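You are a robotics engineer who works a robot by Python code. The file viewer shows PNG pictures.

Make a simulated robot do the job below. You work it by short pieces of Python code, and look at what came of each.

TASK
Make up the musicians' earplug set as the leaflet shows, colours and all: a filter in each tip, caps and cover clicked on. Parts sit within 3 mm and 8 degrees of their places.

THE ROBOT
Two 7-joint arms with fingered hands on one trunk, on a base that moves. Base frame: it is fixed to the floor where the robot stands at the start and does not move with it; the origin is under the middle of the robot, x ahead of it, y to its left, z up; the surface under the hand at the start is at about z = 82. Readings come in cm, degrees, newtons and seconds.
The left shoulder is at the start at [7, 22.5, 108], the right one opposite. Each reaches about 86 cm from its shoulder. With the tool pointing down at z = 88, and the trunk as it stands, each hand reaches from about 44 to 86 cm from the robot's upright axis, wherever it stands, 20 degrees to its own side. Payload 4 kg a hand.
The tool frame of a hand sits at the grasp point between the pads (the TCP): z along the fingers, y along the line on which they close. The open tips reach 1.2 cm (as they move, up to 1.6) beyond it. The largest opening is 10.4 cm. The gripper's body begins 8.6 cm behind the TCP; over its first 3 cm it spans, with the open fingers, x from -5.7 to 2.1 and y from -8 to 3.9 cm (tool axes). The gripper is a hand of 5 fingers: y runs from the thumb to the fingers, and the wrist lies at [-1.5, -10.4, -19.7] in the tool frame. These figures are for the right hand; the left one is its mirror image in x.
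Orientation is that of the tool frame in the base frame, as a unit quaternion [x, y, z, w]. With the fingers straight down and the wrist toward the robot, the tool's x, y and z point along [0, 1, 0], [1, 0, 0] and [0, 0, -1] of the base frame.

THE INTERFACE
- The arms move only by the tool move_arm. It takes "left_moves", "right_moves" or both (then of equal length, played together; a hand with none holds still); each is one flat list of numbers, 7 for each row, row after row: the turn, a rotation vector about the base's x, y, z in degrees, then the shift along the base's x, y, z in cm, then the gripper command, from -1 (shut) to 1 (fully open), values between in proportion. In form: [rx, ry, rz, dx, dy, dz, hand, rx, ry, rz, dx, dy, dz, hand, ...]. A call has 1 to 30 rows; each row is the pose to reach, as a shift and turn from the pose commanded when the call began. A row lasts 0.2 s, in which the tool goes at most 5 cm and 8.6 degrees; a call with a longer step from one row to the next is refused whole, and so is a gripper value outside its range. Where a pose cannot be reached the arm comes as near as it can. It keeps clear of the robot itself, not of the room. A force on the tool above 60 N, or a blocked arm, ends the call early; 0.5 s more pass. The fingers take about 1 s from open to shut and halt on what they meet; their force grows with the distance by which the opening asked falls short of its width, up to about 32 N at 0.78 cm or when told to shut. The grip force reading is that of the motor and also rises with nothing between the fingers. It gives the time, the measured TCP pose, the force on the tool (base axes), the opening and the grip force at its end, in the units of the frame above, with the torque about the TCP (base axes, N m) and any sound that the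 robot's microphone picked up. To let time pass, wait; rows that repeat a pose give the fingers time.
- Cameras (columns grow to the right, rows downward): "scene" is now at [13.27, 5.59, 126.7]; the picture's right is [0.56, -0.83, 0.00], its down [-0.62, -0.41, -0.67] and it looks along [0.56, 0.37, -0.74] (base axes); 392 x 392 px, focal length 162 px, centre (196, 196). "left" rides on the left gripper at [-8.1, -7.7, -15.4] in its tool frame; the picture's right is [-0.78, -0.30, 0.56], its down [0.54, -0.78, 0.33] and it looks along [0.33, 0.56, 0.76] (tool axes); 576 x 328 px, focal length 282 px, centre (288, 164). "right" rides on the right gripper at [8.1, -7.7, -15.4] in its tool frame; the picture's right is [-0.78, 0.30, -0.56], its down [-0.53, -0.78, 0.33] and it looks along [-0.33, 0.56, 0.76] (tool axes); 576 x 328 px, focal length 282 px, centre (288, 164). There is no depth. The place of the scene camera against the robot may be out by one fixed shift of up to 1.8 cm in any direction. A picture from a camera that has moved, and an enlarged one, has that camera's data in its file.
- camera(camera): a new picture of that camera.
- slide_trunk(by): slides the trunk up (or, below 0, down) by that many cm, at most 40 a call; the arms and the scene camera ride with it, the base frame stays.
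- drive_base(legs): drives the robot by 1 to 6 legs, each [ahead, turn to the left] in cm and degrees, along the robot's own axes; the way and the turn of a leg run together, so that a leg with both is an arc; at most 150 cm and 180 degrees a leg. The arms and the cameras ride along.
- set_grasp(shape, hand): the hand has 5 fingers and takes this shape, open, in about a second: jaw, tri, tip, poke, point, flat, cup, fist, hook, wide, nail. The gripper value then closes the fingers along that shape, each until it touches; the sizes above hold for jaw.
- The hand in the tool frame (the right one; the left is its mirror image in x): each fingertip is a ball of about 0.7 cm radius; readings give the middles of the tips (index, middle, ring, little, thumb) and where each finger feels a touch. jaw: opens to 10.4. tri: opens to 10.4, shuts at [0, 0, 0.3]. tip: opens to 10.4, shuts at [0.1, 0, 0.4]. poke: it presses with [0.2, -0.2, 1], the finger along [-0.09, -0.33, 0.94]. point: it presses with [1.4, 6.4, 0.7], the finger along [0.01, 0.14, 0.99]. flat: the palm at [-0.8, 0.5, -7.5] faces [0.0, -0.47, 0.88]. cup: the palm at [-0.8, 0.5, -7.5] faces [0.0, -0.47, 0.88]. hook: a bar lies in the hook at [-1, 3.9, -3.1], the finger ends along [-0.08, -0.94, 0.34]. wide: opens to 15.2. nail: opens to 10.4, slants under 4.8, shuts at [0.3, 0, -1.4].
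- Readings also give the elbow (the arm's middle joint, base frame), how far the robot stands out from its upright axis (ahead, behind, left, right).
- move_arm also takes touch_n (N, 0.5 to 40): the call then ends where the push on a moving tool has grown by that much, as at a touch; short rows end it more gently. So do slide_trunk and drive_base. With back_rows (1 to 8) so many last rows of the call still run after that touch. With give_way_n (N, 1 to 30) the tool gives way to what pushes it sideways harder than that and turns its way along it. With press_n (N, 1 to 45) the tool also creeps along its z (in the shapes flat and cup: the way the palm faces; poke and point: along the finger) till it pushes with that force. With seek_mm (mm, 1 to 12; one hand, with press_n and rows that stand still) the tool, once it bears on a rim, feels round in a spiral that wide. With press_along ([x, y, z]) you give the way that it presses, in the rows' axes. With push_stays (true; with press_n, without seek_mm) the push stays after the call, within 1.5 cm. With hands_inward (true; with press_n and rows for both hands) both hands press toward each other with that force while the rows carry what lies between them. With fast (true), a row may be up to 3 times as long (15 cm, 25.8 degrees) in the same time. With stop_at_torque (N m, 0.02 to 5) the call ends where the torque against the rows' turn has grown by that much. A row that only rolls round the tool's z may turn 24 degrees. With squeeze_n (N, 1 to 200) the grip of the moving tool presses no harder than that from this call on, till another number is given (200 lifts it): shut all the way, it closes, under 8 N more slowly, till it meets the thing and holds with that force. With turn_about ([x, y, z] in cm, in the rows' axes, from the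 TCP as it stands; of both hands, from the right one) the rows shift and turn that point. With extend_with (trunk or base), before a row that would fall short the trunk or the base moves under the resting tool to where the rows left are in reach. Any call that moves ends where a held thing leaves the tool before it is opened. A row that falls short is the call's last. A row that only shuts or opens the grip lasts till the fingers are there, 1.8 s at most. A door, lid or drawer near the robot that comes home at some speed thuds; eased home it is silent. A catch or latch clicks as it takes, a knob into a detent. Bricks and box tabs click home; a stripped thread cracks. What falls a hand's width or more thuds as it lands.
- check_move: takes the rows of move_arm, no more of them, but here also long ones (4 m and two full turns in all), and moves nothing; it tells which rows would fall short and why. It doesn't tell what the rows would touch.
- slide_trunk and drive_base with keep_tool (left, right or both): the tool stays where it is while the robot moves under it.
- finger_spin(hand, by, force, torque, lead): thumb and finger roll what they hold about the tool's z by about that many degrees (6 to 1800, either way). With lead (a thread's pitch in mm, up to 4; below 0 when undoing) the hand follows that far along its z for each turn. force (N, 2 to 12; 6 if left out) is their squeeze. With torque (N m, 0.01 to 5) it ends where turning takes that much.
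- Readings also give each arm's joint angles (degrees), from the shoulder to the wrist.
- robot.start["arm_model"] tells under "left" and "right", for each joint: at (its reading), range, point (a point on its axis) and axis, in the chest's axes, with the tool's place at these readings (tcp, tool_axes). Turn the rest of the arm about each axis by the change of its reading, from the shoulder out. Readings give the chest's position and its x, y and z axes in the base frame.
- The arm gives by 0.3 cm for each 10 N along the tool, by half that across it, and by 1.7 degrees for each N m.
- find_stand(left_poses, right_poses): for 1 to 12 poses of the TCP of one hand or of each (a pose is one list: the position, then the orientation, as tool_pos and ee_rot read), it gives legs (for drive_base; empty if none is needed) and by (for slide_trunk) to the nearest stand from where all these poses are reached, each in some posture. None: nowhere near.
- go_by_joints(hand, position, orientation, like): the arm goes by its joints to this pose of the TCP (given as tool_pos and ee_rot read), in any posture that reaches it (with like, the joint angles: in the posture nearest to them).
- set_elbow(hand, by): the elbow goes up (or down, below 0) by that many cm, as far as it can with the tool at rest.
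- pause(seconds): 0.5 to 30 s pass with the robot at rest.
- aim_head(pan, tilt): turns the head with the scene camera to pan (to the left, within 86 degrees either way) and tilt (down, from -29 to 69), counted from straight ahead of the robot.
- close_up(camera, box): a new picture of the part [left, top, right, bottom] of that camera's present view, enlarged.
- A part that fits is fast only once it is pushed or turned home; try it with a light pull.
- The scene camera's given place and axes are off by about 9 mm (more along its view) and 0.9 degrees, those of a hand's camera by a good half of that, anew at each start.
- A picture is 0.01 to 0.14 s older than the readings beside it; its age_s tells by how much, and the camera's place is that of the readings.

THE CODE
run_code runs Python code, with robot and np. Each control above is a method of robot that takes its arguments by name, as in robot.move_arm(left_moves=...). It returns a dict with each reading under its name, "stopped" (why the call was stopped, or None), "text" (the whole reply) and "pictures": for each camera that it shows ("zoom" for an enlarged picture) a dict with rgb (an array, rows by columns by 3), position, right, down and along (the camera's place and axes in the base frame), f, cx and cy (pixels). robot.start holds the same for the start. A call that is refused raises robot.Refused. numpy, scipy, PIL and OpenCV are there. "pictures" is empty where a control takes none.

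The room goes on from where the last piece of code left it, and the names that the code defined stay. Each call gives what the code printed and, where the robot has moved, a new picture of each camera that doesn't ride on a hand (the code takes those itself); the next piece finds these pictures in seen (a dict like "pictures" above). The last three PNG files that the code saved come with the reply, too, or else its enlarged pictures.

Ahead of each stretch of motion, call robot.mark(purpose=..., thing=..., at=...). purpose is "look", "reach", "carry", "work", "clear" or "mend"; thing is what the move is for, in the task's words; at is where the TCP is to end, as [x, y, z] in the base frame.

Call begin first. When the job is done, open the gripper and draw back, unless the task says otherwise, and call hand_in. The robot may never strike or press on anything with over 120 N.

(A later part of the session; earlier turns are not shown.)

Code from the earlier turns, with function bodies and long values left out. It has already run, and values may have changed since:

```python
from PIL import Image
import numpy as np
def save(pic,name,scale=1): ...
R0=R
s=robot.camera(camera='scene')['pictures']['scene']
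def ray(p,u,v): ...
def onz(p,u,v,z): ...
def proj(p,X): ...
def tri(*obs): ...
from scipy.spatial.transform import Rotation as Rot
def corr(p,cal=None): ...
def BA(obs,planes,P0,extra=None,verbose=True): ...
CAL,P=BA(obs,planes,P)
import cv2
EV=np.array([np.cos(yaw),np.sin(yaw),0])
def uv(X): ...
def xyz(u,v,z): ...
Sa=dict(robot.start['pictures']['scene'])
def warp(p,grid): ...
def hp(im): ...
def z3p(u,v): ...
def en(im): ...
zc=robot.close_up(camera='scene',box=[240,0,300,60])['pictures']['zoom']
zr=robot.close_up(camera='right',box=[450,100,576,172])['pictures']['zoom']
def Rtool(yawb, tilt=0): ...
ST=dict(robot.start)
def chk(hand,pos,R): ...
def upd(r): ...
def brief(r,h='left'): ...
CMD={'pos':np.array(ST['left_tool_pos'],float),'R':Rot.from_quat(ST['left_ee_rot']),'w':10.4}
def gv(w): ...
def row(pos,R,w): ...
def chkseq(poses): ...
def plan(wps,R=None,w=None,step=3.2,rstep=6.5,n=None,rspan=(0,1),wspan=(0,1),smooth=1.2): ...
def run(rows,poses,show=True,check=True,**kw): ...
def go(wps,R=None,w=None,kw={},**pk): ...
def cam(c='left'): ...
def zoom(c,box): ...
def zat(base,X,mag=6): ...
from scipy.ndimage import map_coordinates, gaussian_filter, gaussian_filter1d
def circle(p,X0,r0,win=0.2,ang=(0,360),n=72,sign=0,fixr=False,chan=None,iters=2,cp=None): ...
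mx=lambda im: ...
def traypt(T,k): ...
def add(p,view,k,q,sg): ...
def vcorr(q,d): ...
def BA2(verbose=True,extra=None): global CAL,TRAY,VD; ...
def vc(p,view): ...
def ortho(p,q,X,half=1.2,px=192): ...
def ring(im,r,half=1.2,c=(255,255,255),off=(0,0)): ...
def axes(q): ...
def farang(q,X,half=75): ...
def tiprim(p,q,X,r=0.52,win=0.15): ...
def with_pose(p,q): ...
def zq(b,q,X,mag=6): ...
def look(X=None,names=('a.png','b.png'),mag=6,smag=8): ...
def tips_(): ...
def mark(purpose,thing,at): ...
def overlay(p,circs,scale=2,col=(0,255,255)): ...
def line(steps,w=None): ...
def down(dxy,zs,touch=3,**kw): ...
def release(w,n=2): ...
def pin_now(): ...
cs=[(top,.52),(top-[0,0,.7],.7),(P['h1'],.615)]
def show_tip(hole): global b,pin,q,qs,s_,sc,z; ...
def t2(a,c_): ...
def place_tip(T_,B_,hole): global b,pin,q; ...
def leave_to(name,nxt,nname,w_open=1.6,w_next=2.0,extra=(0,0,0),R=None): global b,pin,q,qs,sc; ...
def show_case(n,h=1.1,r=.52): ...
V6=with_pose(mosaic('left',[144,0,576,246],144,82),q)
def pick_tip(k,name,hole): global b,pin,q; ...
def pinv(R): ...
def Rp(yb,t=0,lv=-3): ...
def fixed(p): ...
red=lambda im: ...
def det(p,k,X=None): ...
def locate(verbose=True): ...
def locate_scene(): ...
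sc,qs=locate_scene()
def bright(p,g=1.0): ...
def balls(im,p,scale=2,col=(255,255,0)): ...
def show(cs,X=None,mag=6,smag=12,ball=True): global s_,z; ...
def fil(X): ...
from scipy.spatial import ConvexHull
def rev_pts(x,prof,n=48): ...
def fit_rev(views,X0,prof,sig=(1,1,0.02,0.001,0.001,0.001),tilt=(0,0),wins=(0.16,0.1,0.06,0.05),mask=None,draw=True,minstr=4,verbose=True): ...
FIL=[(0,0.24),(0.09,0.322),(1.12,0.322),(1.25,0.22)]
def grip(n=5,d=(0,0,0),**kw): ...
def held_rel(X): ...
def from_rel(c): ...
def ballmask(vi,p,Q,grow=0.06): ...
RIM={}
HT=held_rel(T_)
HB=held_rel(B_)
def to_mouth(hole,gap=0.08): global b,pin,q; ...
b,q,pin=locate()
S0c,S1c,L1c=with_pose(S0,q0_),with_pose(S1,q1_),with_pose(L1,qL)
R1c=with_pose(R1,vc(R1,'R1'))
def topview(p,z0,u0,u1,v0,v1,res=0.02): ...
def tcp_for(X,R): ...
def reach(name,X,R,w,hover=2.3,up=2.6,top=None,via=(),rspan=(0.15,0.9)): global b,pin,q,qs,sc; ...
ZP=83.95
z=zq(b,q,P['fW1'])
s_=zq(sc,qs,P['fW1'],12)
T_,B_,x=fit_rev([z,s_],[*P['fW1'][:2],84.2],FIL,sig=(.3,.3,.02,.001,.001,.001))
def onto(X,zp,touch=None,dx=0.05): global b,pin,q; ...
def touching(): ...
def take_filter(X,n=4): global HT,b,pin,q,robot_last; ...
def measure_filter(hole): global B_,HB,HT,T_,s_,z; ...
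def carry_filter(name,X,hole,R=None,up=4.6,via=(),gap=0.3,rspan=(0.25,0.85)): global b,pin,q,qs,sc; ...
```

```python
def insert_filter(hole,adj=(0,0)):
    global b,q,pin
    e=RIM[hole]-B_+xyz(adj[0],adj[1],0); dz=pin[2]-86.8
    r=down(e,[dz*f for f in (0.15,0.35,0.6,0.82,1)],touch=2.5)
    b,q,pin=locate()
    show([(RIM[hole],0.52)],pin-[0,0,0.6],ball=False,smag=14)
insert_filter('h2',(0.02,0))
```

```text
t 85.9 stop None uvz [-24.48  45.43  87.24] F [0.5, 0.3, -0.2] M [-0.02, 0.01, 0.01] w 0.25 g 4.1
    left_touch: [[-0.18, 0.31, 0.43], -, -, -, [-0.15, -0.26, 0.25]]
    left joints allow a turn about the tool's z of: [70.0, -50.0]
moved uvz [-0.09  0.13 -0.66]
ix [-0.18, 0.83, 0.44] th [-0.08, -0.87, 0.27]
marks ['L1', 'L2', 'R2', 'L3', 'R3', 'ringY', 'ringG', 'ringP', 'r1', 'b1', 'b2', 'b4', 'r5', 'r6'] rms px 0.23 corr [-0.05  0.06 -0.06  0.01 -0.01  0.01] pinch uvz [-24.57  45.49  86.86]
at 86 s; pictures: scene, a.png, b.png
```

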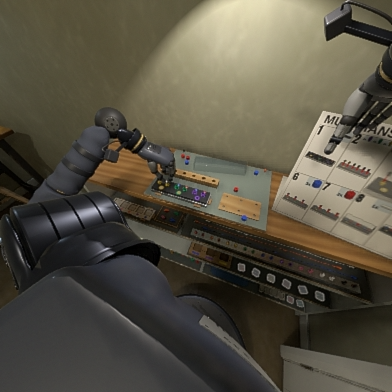

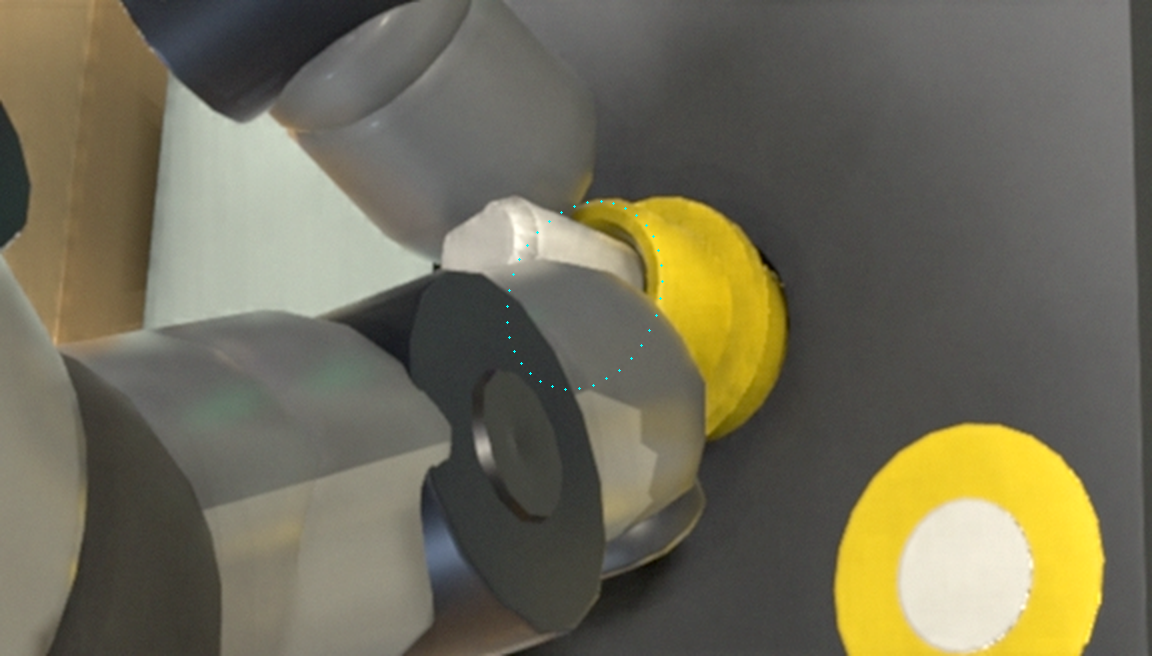

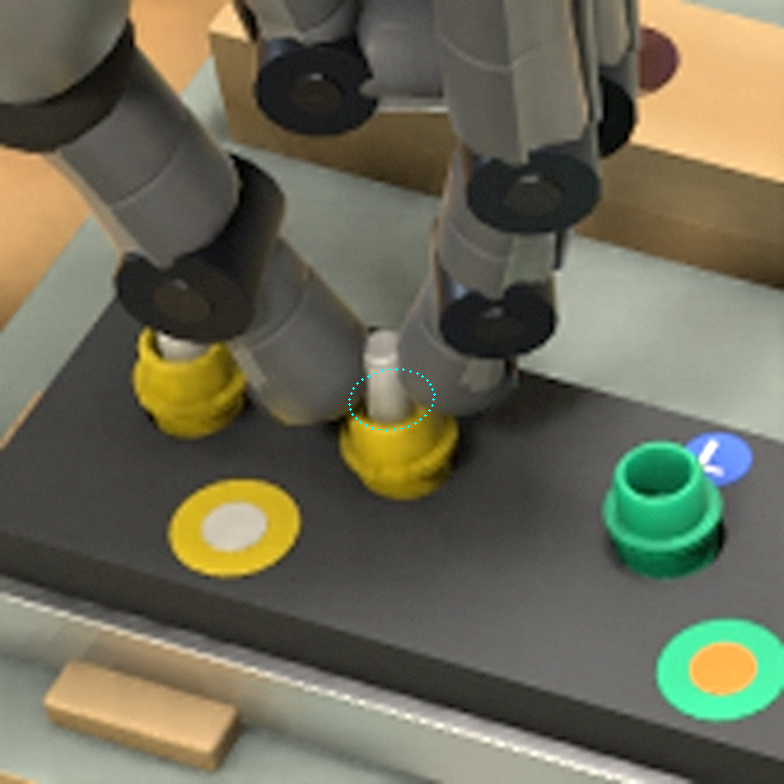

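```python
mark('clear','second white filter',CMD['pos']+[0,0,2.5]); release(1.3)
reach('orange filter',[*P['fO1'][:2],ZP],Rp(-89.5,-12),1.2)
z=zq(b,q,P['fO1']); s_=zq(sc,qs,P['fO1'],12)
def rackmask(vi,p,Q):
    return np.array([uv(onz(p,u,v,85.15))[1]>54.55 or uv(onz(p,u,v,85.15))[0]>-8.0 for u,v in Q])
T_,B_,x=fit_rev([z,s_],[*P['fO1'][:2],84.2],FIL,sig=(.3,.3,.01,.001,.001,.001),mask=rackmask)
im=topview(zq(b,q,P['fO1']+[0,0,1],3),85.15,-23,-17,53.5,55.5,0.005); Image.fromarray(im).save('c.png')
g=im[:, 900:1100].astype(float).mean((1,2)); print('rack edge v',55.5-0.005*(np.abs(np.diff(gaussian_filter1d(g,2)))[100:300].argmax()+100.5))
```

```text
t 87.2 stop None uvz [-24.48  45.43  87.24] F [0.2, -0.1, -0.9] M [-0.02, -0.01, 0.03] w 1.28 g 0.0
    left_mean force: [-0.13, -0.18, -0.25]
    right_mean force: [0.0, 0.01, 0.03]
    left joints allow a turn about the tool's z of: [70.0, -50.0]
ix [-0.12, 1.45, 0.47] th [0.08, -1.45, 0.31]
t 89.6 stop None uvz [-19.61  55.31  86.68] F [0.1, 0.0, 0.9] M [0.0, -0.01, -0.04] w 1.22 g 0.0
    left joints allow a turn about the tool's z of: [110.0, -80.0]
ix [-0.08, 1.28, 0.42] th [0.08, -1.45, 0.31]
marks ['L1', 'R1', 'L2', 'R2', 'L3', 'R3', 'ringY', 'ringG', 'ringP', 'b1', 'r2', 'b2', 'r3', 'b3', 'r4', 'b4', 'r5', 'b5', 'r6'] rms px 0.36 corr [-0.16 -0.02  0.01 -0.02  0.05 -0.04] pinch uvz [-19.78  55.38  86.27]
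scene marks 15 [-0.01 -0.02  0.02 -0.01 -0.02  0.02]
top [-19.77  55.38  84.2 ] bottom [-19.77  55.38  82.95] tilt deg [-0.  0.] dr -0.000 inliers 39 of 51
rack edge v 54.5225
at 90 s; pictures: scene, a.png, b.png, c.png
```

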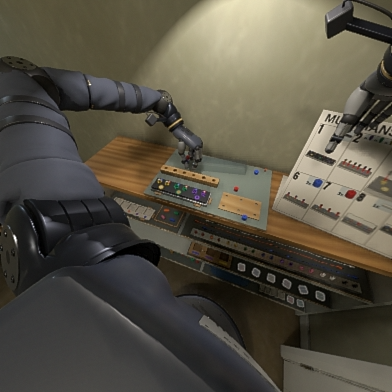

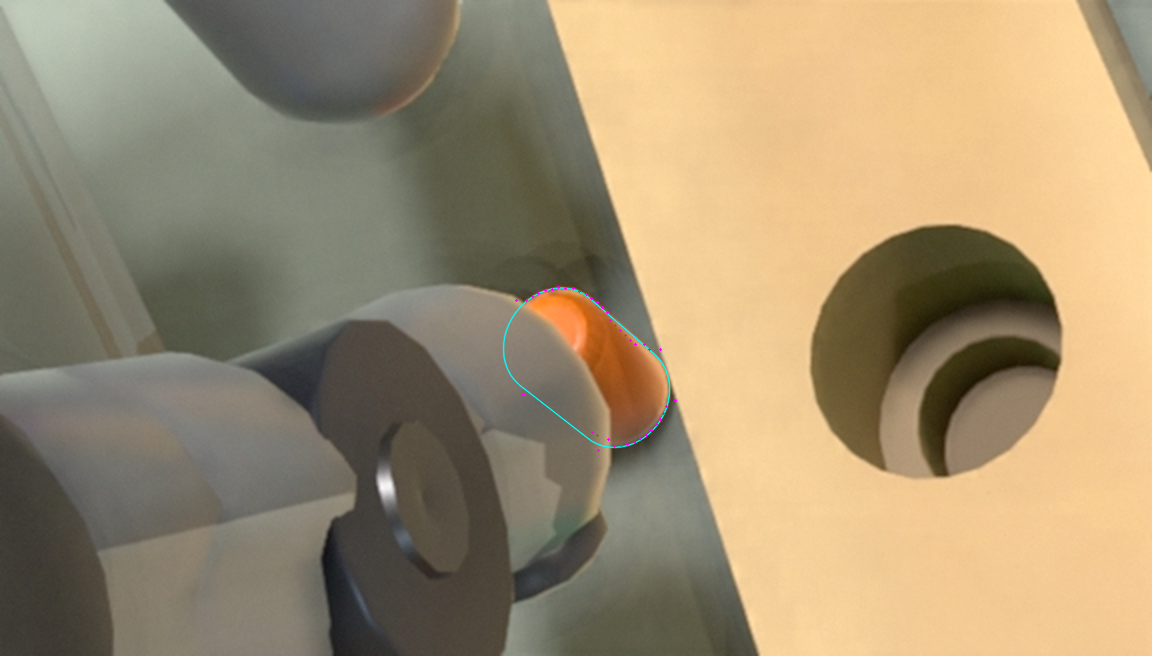

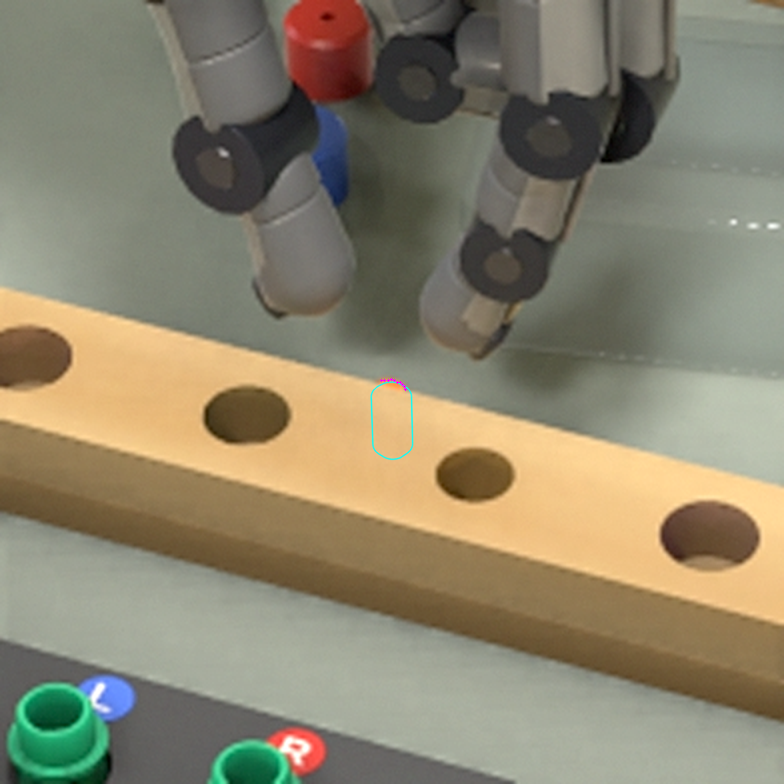

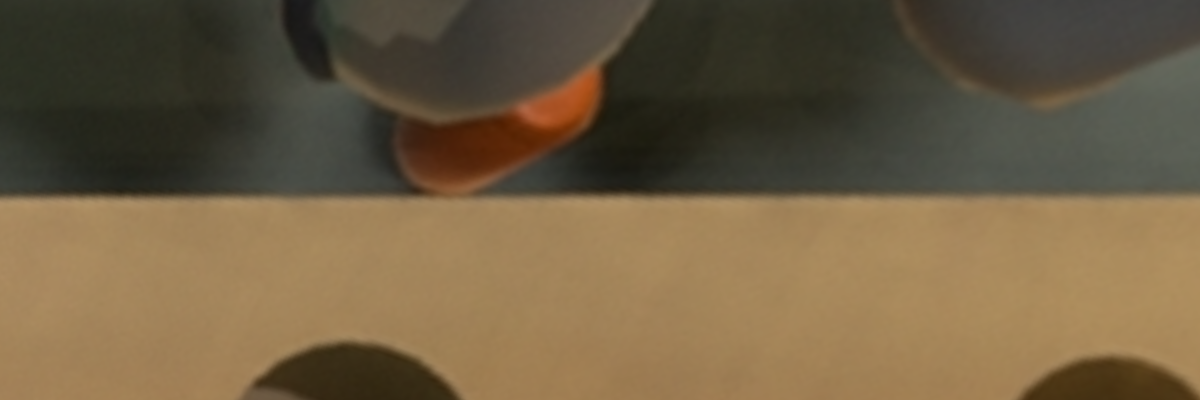

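```python
P['fO1']=xyz(-19.78,55.38,84.2)
e=onto(P['fO1'],83.97,touch=2.5,dx=0.08); show(fil(P['fO1']),pin)
```

```text
t 91.0 stop None uvz [-19.57  55.4   84.27] F [-0.5, 0.3, 0.7] M [0.01, -0.04, -0.03] w 1.22 g 0.0
    left joints allow a turn about the tool's z of: [110.0, -70.0]
marks ['L1', 'R1', 'L2', 'R2', 'L3', 'R3', 'ringY', 'ringG', 'ringP', 'b1', 'r2', 'b2', 'r3', 'r4', 'b4', 'r5', 'r6'] rms px 0.41 corr [-0.11 -0.05 -0.03  0.07  0.09  0.06] pinch uvz [-19.82  55.47  83.97]
left to go, tool axes [-0.01  0.04  0.01]
at 91 s; pictures: scene, a.png, b.png
```

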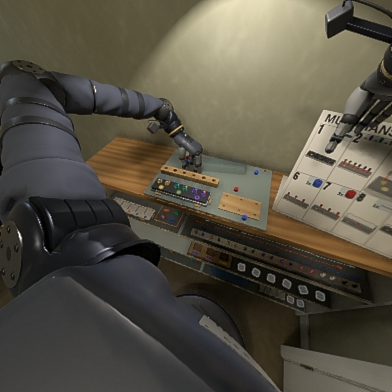

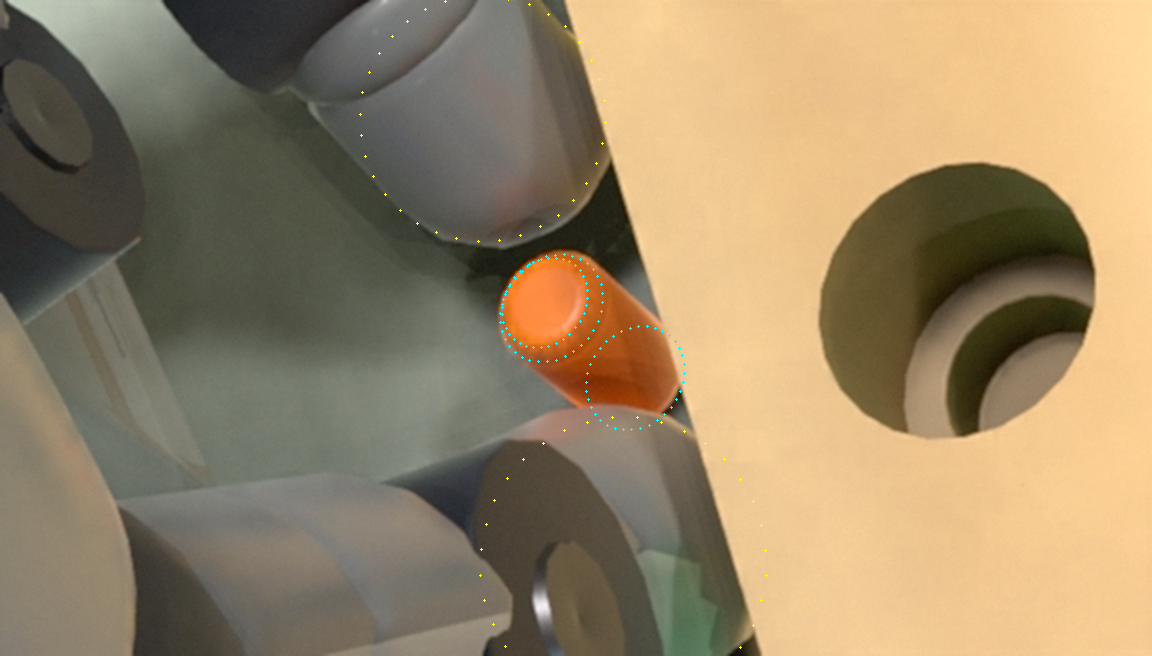

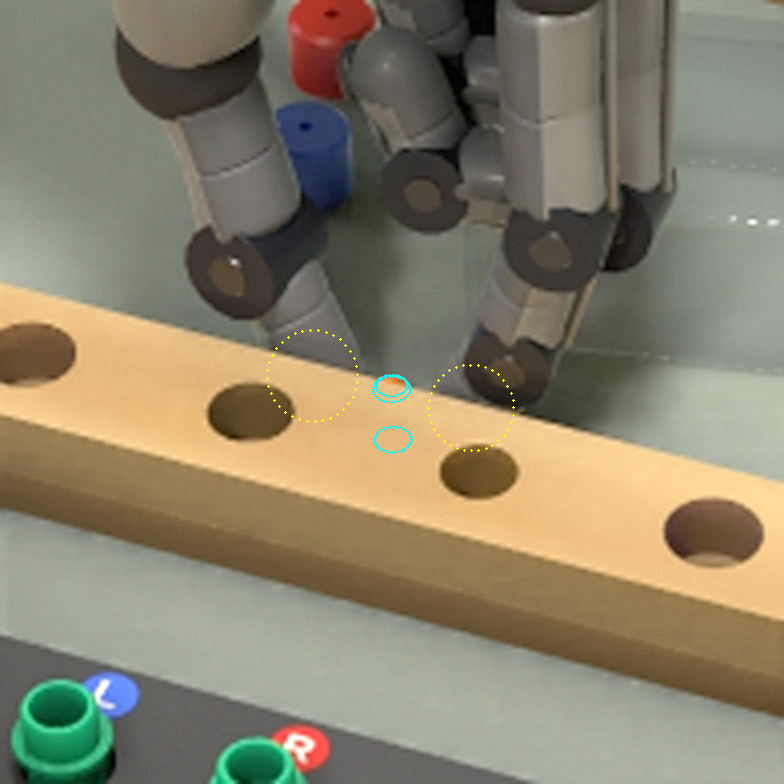

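```python
take_filter(P['fO1'])
carry_filter('orange filter',P['fO1'],'h3',Rp(-72,-12),rspan=(0.35,0.85))
measure_filter('h3')
```

```text
t 92.1 stop None uvz [-19.54  55.4   84.41] F [0.8, -0.6, 1.8] M [0.02, 0.03, -0.02] w 0.02 g 3.9
    left_mean force: [-0.03, 0.04, 0.26]
    left_touch: [[-0.13, 0.2, 0.49], -, -, -, [0.0, -0.41, 0.39]]
    right_mean force: [-0.27, 0.1, -0.03]
    left joints allow a turn about the tool's z of: [110.0, -70.0]
ix [-0.08, 0.76, 0.43] th [0.09, -1.01, 0.26]
t 94.5 stop None uvz [-20.71  45.34  87.94] F [-0.4, -0.4, -0.3] M [0.03, 0.01, 0.0] w 0.02 g 4.5
    left_touch: [[-0.24, 0.02, 0.41], -, -, -, [-0.12, -0.66, 0.37]]
    left joints allow a turn about the tool's z of: [160.0, -210.0]
ix [-0.17, 0.48, 0.43] th [0.07, -1.09, 0.38]
marks ['R1', 'L3', 'R3', 'ringY', 'ringG', 'ringP', 'b1', 'r2', 'b2', 'b3', 'b4', 'b5', 'r6', 'b6'] rms px 0.22 corr [-0.16  0.02 -0.05 -0.06 -0.01 -0.1 ] pinch uvz [-20.87  45.38  87.58]
scene marks 12 [-0.   -0.01  0.01 -0.02 -0.03  0.02]
top [-21.04  45.23  87.74] bottom [-21.04  45.15  86.49] tilt deg [0.14 3.68] dr 0.000 inliers 38 of 40
top [-20.8   45.48  87.76] bottom [-20.77  45.55  86.52] tilt deg [-1.54 -3.03] dr -0.000 inliers 38 of 46
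top [-20.64  45.39  87.78] bottom [-20.69  45.58  86.55] tilt deg [ 2.24 -8.61] dr -0.000 inliers 40 of 52
top [-20.73  45.56  87.78] bottom [-20.71  45.62  86.53] tilt deg [-0.62 -2.72] dr 0.000 inliers 42 of 55
to bore [-0.17 -0.2  -0.25]
at 94 s; pictures: scene, a.png, b.png
```

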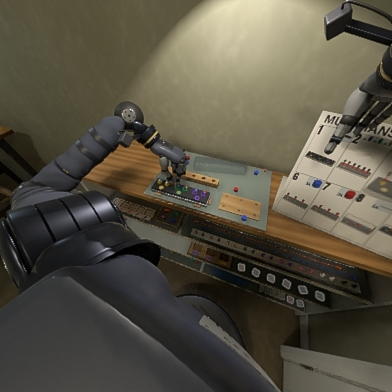

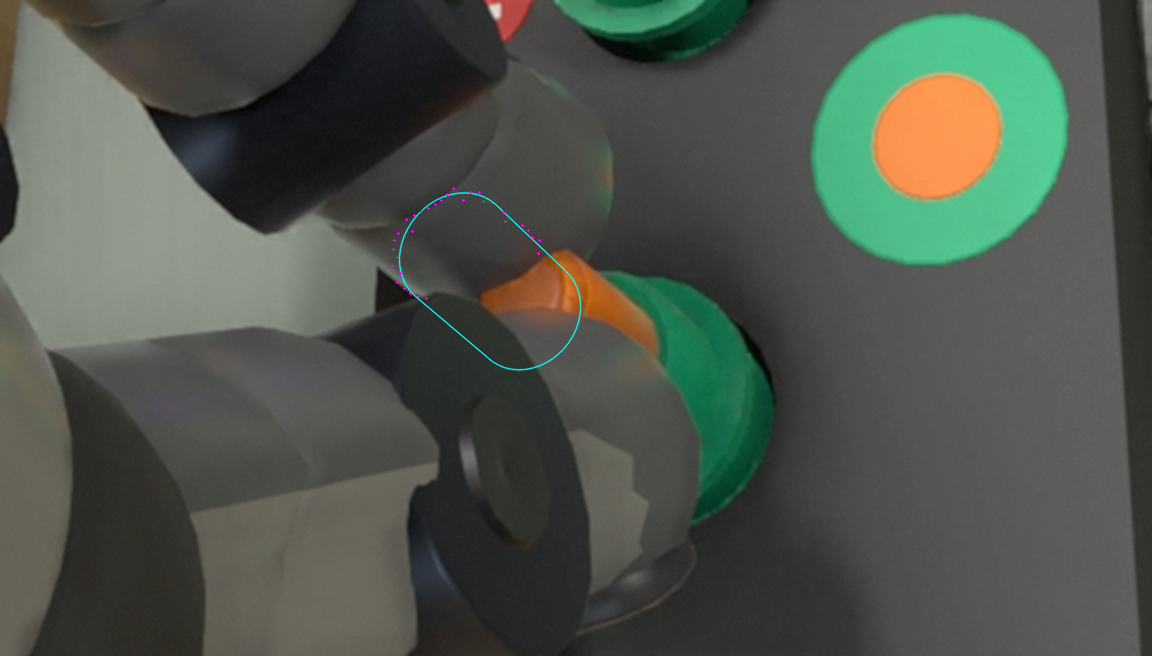

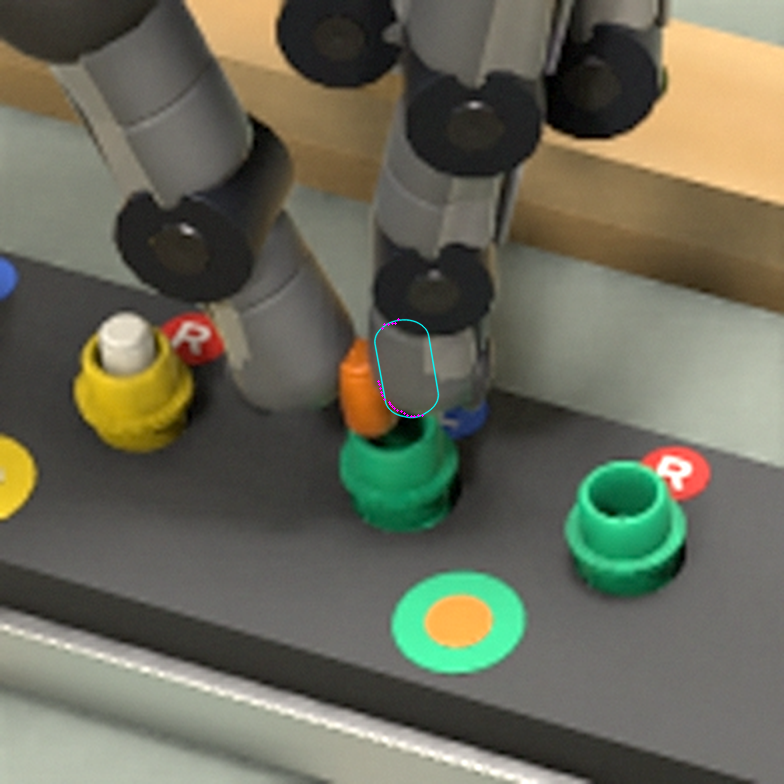

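```python
def chanpic(p,f):
    o=dict(p); g=np.clip(f(p['rgb'].astype(float)),0,255).astype(np.uint8); o['rgb']=np.stack([g,g,g],-1); return o
orange=lambda im:40+500*np.clip((im[...,0]-np.maximum(im[...,1],im[...,2]))/(im[...,0]+20),0,0.4)
def ballmask(vi,p,Q,grow=0.05):
    R=Rot.from_quat(ST['left_ee_rot']); f=ST['left_fingertips']; ok=np.ones(len(Q),bool)
    for j,r_ in ((0,.68),(4,.73)):
        X=pin+R.apply([-0.06,f[j][1]+0.03,0]); dist=(X-p['position'])@p['along']
        if vi==0 and j==0: continue
        ok&=np.linalg.norm(Q-proj(p,X),axis=1)>(r_+grow)*p['f']/dist
    return ok
X0=t2((540,305),(364,356))
def drawfit(x,prof):
    for p,n in ((z,'a.png'),(s_,'b.png')):
        im=overlay(bright(p),[]); W,ax=rev_pts(x,prof); U=proj(p,W); cv2.polylines(im,[np.round(U[ConvexHull(U).vertices]*2*8).astype(np.int32)],True,(0,255,255),1,cv2.LINE_AA,3)
        for u,v in U[:48:2]*2: cv2.circle(im,(int(u),int(v)),1,(255,255,0),-1)
        Image.fromarray(im).save(n)
T_,B_,x=fit_rev([chanpic(z,orange),chanpic(s_,orange)],X0,FIL,sig=(.15,.15,.1,.15,.15,.001),mask=ballmask,wins=(0.16,0.12,0.08,0.05,0.04),minstr=8,draw=False); drawfit(x,FIL)
print(uv(RIM['h3']-B_),uv(pin))
```

```text
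[-21.06  45.13  87.63] [0.06, 0.06]
top [-21.06  45.08  87.75] bottom [-21.02  45.15  86.5 ] tilt deg [-1.93 -3.16] dr 0.000 inliers 57 of 62
[ 0.14  0.26 -0.22] [-20.87  45.38  87.58]
at 94 s; pictures: a.png, b.png
```

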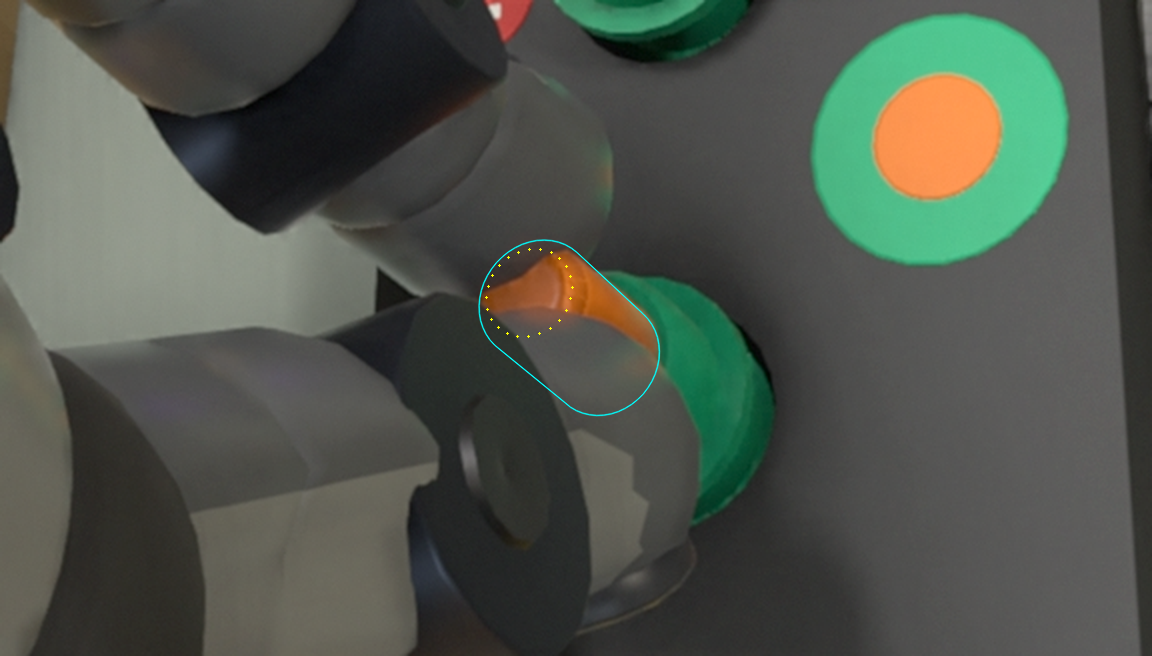

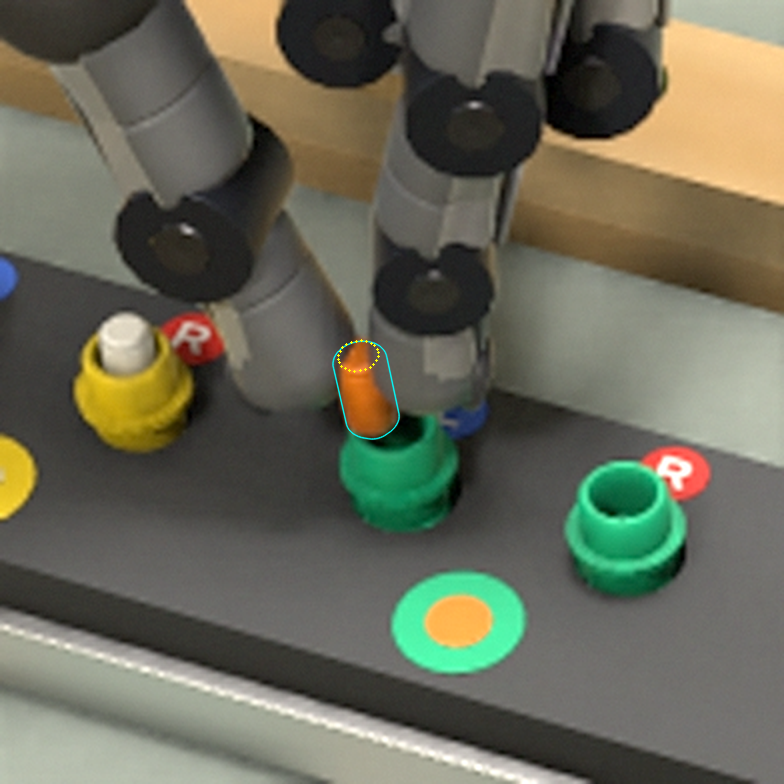

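```python
def refit(hole,chan=None,X0=None,tilt=(0,0)):
    global z,s_,HT,HB,T_,B_,x
    z=zq(b,q,pin-[0,0,0.7],6); s_=zq(sc,qs,pin-[0,0,0.7],14)
    vs=[chanpic(p,chan) for p in (z,s_)] if chan else [z,s_]
    T_,B_,x=fit_rev(vs,from_rel(HT) if X0 is None else X0,FIL,sig=(.15,.15,.06,.1,.1,.001),tilt=tilt,mask=ballmask,wins=(0.2,0.14,0.08,0.05,0.04),minstr=8 if chan else 4,draw=False); drawfit(x,FIL)
    HT=held_rel(T_); HB=held_rel(B_); print('to bore',uv(RIM[hole]-B_))
HT=held_rel(T_); HB=held_rel(B_)
e=to_mouth('h3',0.12); tips_(); refit('h3',orange,tilt=x[3:5])
```

```text
move [ 0.14  0.26 -0.1 ]
left to go [-0.01 -0.05 -0.06]
ix [-0.17, 0.48, 0.43] th [0.07, -1.09, 0.38]
top [-20.93  45.36  87.62] bottom [-20.85  45.45  86.38] tilt deg [-3.5  -4.35] dr -0.000 inliers 57 of 62
to bore [-0.02 -0.04 -0.1 ]
at 95 s; pictures: scene, a.png, b.png
```

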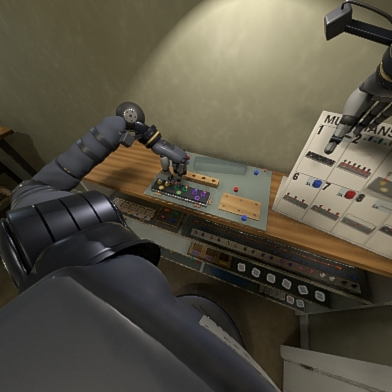

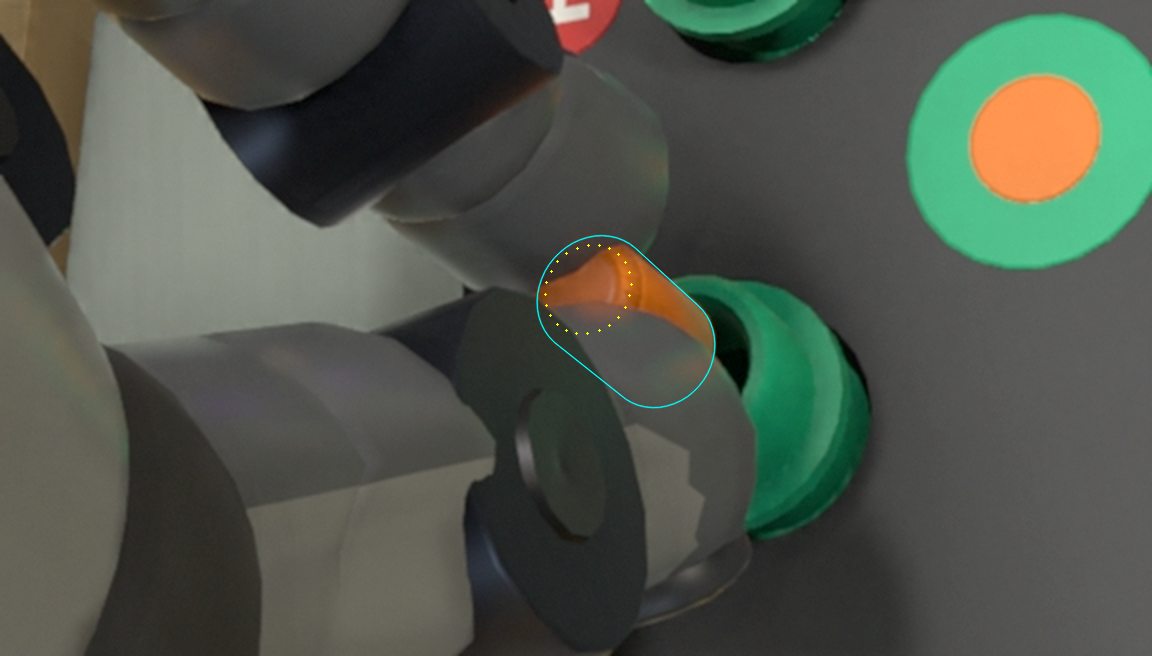

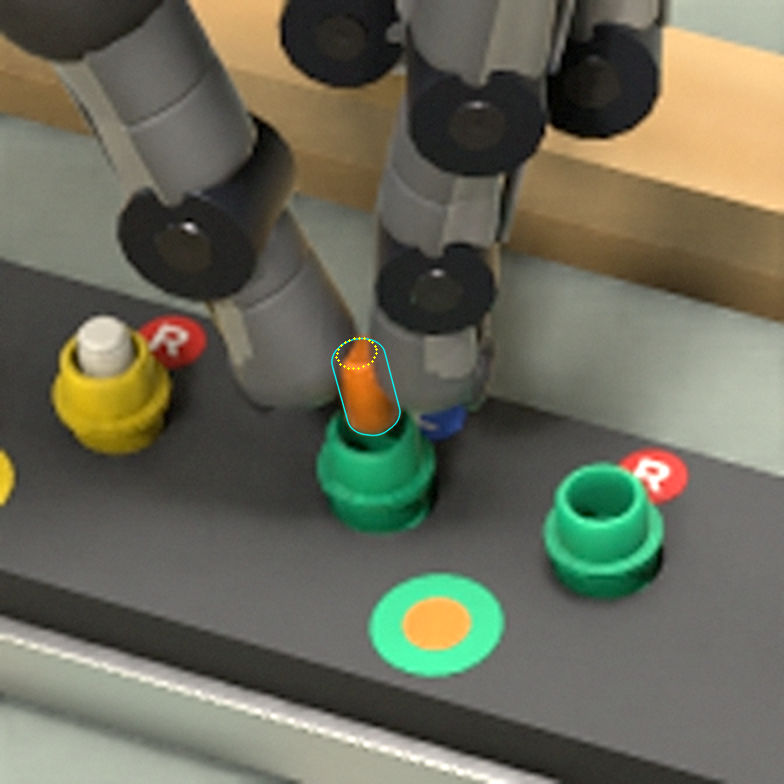

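```python
insert_filter('h3',(0.02,0.02))
```

```text
t 96.6 stop None uvz [-20.72  45.65  87.17] F [-0.1, 0.3, 0.6] M [0.02, 0.01, 0.01] w 0.02 g 4.4
    left_touch: [[-0.25, 0.1, 0.38], -, -, -, [-0.13, -0.51, 0.4]]
    left joints allow a turn about the tool's z of: [160.0, -210.0]
moved uvz [-0.15 -0.07 -0.71]
ix [-0.17, 0.48, 0.43] th [0.07, -1.09, 0.38]
marks ['R1', 'L3', 'R3', 'ringY', 'ringG', 'ringP', 'b1', 'r2', 'b2', 'b3', 'b4', 'b5', 'r6'] rms px 0.24 corr [-0.06  0.04 -0.06 -0.1  -0.04 -0.02] pinch uvz [-20.75  45.69  86.86]
at 97 s; pictures: scene, a.png, b.png
```

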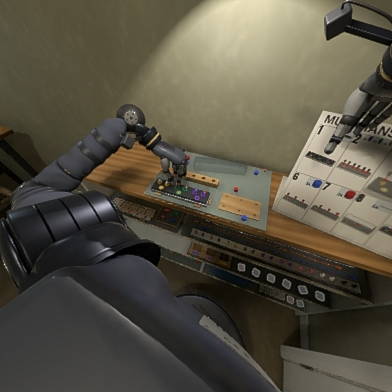

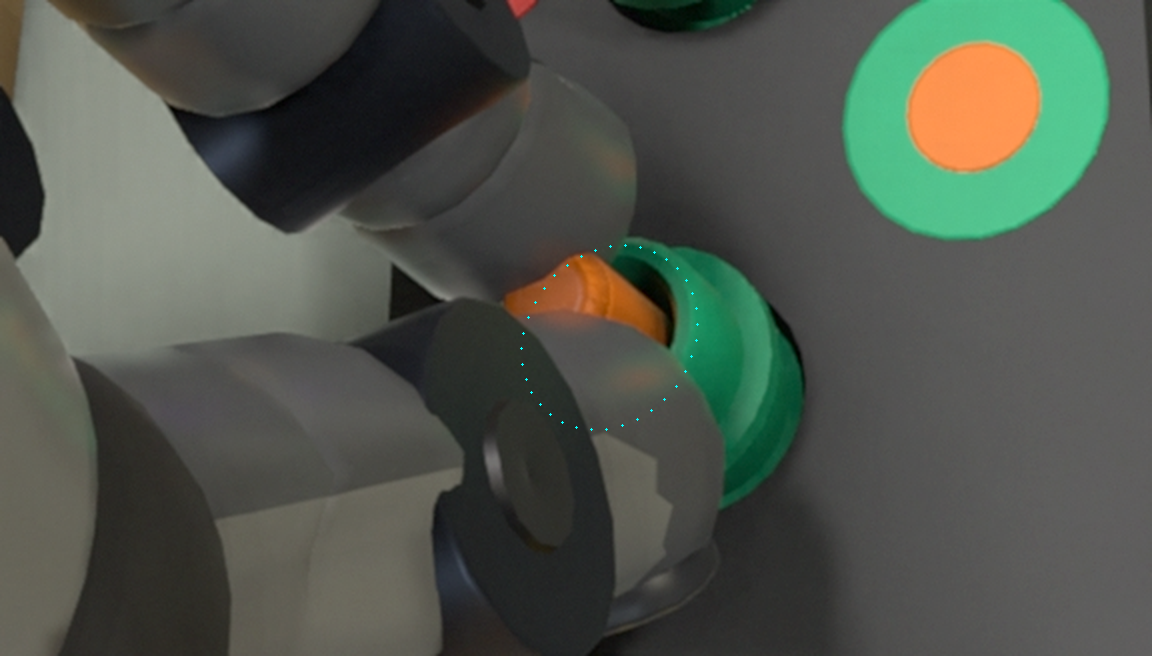

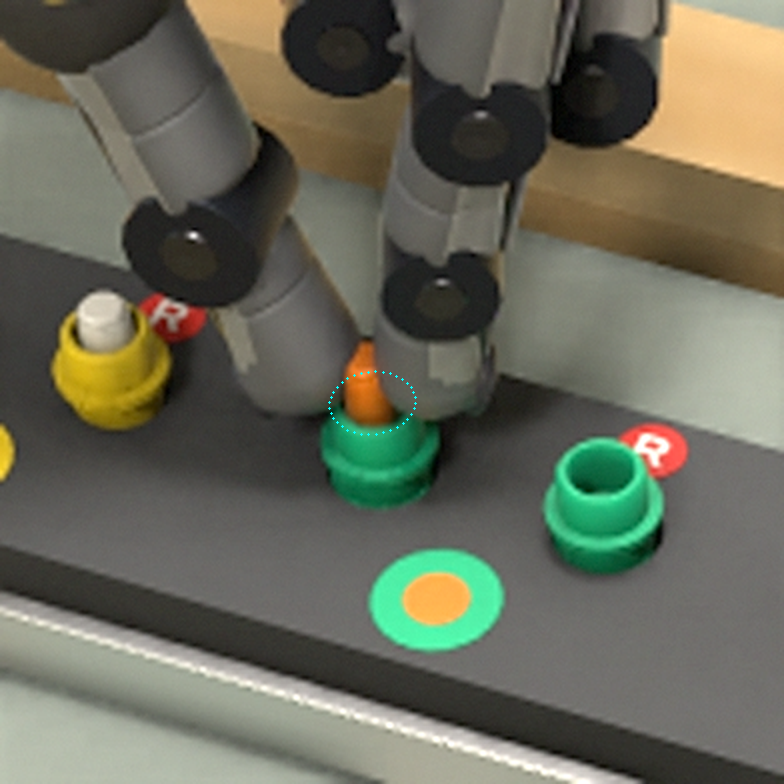

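```python
lines=[]
for p_,pts in ((corr(zc),((384,2),(273,538))),(corr(zr),((1150,201.5),(85,547)))):
    ds=[uv(ray(p_,u/2,v/2)[1]) for u,v in pts]; o=uv(p_['position']); print(o,[d[1]/d[0] for d in ds]); lines.append((o,np.mean([d[1]/d[0] for d in ds])))
(o1,m1),(o2,m2)=lines; uc=(o2[1]-m2*o2[0]-o1[1]+m1*o1[0])/(m1-m2); print('corner',uc,o1[1]+m1*(uc-o1[0]))
Sa_=corr(Sa); m2c=dict(m2) if isinstance(m2,dict) else None
print('leaflet bottom left',tri((R1c,577,796),(S1c,1420,333),(S0c,1080,527)))
X,e=tri((corr(R0),548/2,(799-656)/2),(cs if isinstance(cs,dict) else corr(s),287/2,240/2)); print('top left',uv(X),e)
print('bl',uv(tri((R1c,577,796),(S1c,1420,333),(S0c,1080,527))[0]),'base back left',uv(tri((R1c,760,268),(S0c,1140,247),(V6,308,197))[0]))
Xo=np.array([*P['fOfar'][:2],83.93]); Xk=np.array([*P['fKfar'][:2],83.93])
for t in (30,38):
    R_=Rp(-92,t)
    for X,h in ((Xo,'h4'),(Xk,'h6'),(Xk,'h5')):
        for yb in (-92,-110,-125):
            R2=Rp(yb,t)
            print(t,h,yb,chkseq([(CMD['pos']+[0,0,3],CMD['R']),(tcp_for(X+[0,0,6]-4*EV,R_),R_),(tcp_for(X,R_),R_),(tcp_for(X+[0,0,6]-4*EV,R_),R_),(tcp_for(RIM[h]+[0,0,3],R2),R2),(tcp_for(RIM[h]+[0,0,0.5],R2),R2)]).strip()[:200])
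```

```text
[  5.67  12.98 127.48] [np.float64(1.0728093314519502), np.float64(1.0713699784954818)]
[  5.37  48.89 123.18] [np.float64(0.3873455365552491), np.float64(0.3924247173237406)]
corner 58.4899696402363 69.59986791022874
leaflet bottom left (array([50.27,  7.71, 82.38]), [0.03, 0.05, 0.06])
top left [ 14.    63.58 108.88] [0.14, 0.14]
bl [11.39 49.56 82.38] base back left [14.62 68.33 82.4 ]
30 h4 -92 every row is in reach
30 h4 -110 every row is in reach
30 h4 -125 every row is in reach
30 h6 -92 left hand would fall short: row 5, 6 (row 5: joint 4 at its end (1 is at the shoulder); short by 0.9 cm and 0.0 degrees; the last pose is in reach with the trunk moved by 5.0 cm; with extend_with the 
30 h6 -110 every row is in reach
30 h6 -125 every row is in reach
30 h5 -92 every row is in reach
30 h5 -110 every row is in reach
30 h5 -125 every row is in reach
38 h4 -92 left hand would fall short: row 5 (row 5: joint 4 at its end (1 is at the shoulder); short by 2.3 cm and 0.0 degrees; the last pose is in reach with the trunk moved by 5.0 cm; with extend_with the rob
38 h4 -110 every row is in reach
38 h4 -125 every row is in reach
38 h6 -92 left hand would fall short: row 5, 6 (row 5: joint 4 at its end (1 is at the shoulder); short by 3.3 cm and 0.0 degrees; the last pose is in reach with the trunk moved by 10.0 cm; with extend_with the
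38 h6 -110 every row is in reach
38 h6 -125 every row is in reach
38 h5 -92 left hand would fall short: row 5, 6 (row 5: joint 4 at its end (1 is at the shoulder); short by 2.1 cm and 0.0 degrees; the last pose is in reach with the trunk moved by 5.0 cm; with extend_with the 
38 h5 -110 every row is in reach
38 h5 -125 every row is in reach
at 97 s; pictures: scene
```

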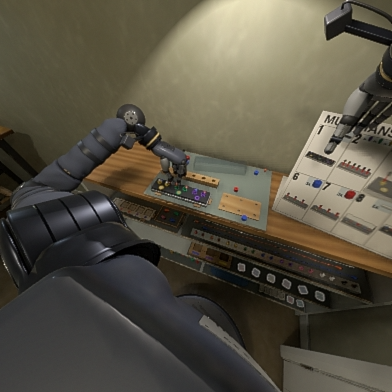

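```python
mark('clear','orange filter',CMD['pos']+[0,0,2.5]); release(1.3)
RW=Rp(-92,35); t=tcp_for([*P['fOfar'][:2],83.93],RW); mark('reach','second orange filter',t); c=CMD['pos'].copy()
go([c+[0,0,3.2],t+xyz(-6,-6.5,6.8),t+xyz(0,-1.5,4.0),t+xyz(0,-0.3,2.0)],w=1.3,R=RW,step=3,smooth=1.2,rspan=(0.08,0.75)); tips_(); print(ST['left_joint angles'],uv(ST['left_elbow']))
b,q,pin=locate(); sc,qs=locate_scene()
show(fil(P['fOfar']),pin-[0,0,1]); save(b,'c.png',2)
```

```text
t 98.1 stop None uvz [-20.72  45.63  87.18] F [-0.5, 0.0, 0.9] M [0.0, 0.01, -0.02] w 1.54 g 0.0
    left_mean force: [0.18, 0.17, 0.14]
    right_mean force: [0.25, 0.09, -0.02]
    left joints allow a turn about the tool's z of: [160.0, -210.0]
ix [-0.1, 1.31, 0.46] th [-0.03, -1.5, 0.3]
t 102.5 stop None uvz [ 7.38 66.7  86.22] F [0.6, -0.7, -0.5] M [-0.03, 0.0, 0.01] w 1.55 g 0.0
    left joints allow a turn about the tool's z of: [0.0, 0.0]
ix [-0.08, 1.41, 0.38] th [-0.03, -1.5, 0.3]
[-62.0, 141.4, 39.4, 98.2, 66.2, -8.6, 1.1] [-27.53  44.25 118.95]
marks [] rms px 0.00 corr [0. 0. 0. 0. 0. 0.] pinch uvz [ 7.5  67.01 85.96]
scene marks 15 [-0.01 -0.01  0.01 -0.01 -0.02  0.01]
at 102 s; pictures: scene, a.png, b.png, c.png
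```

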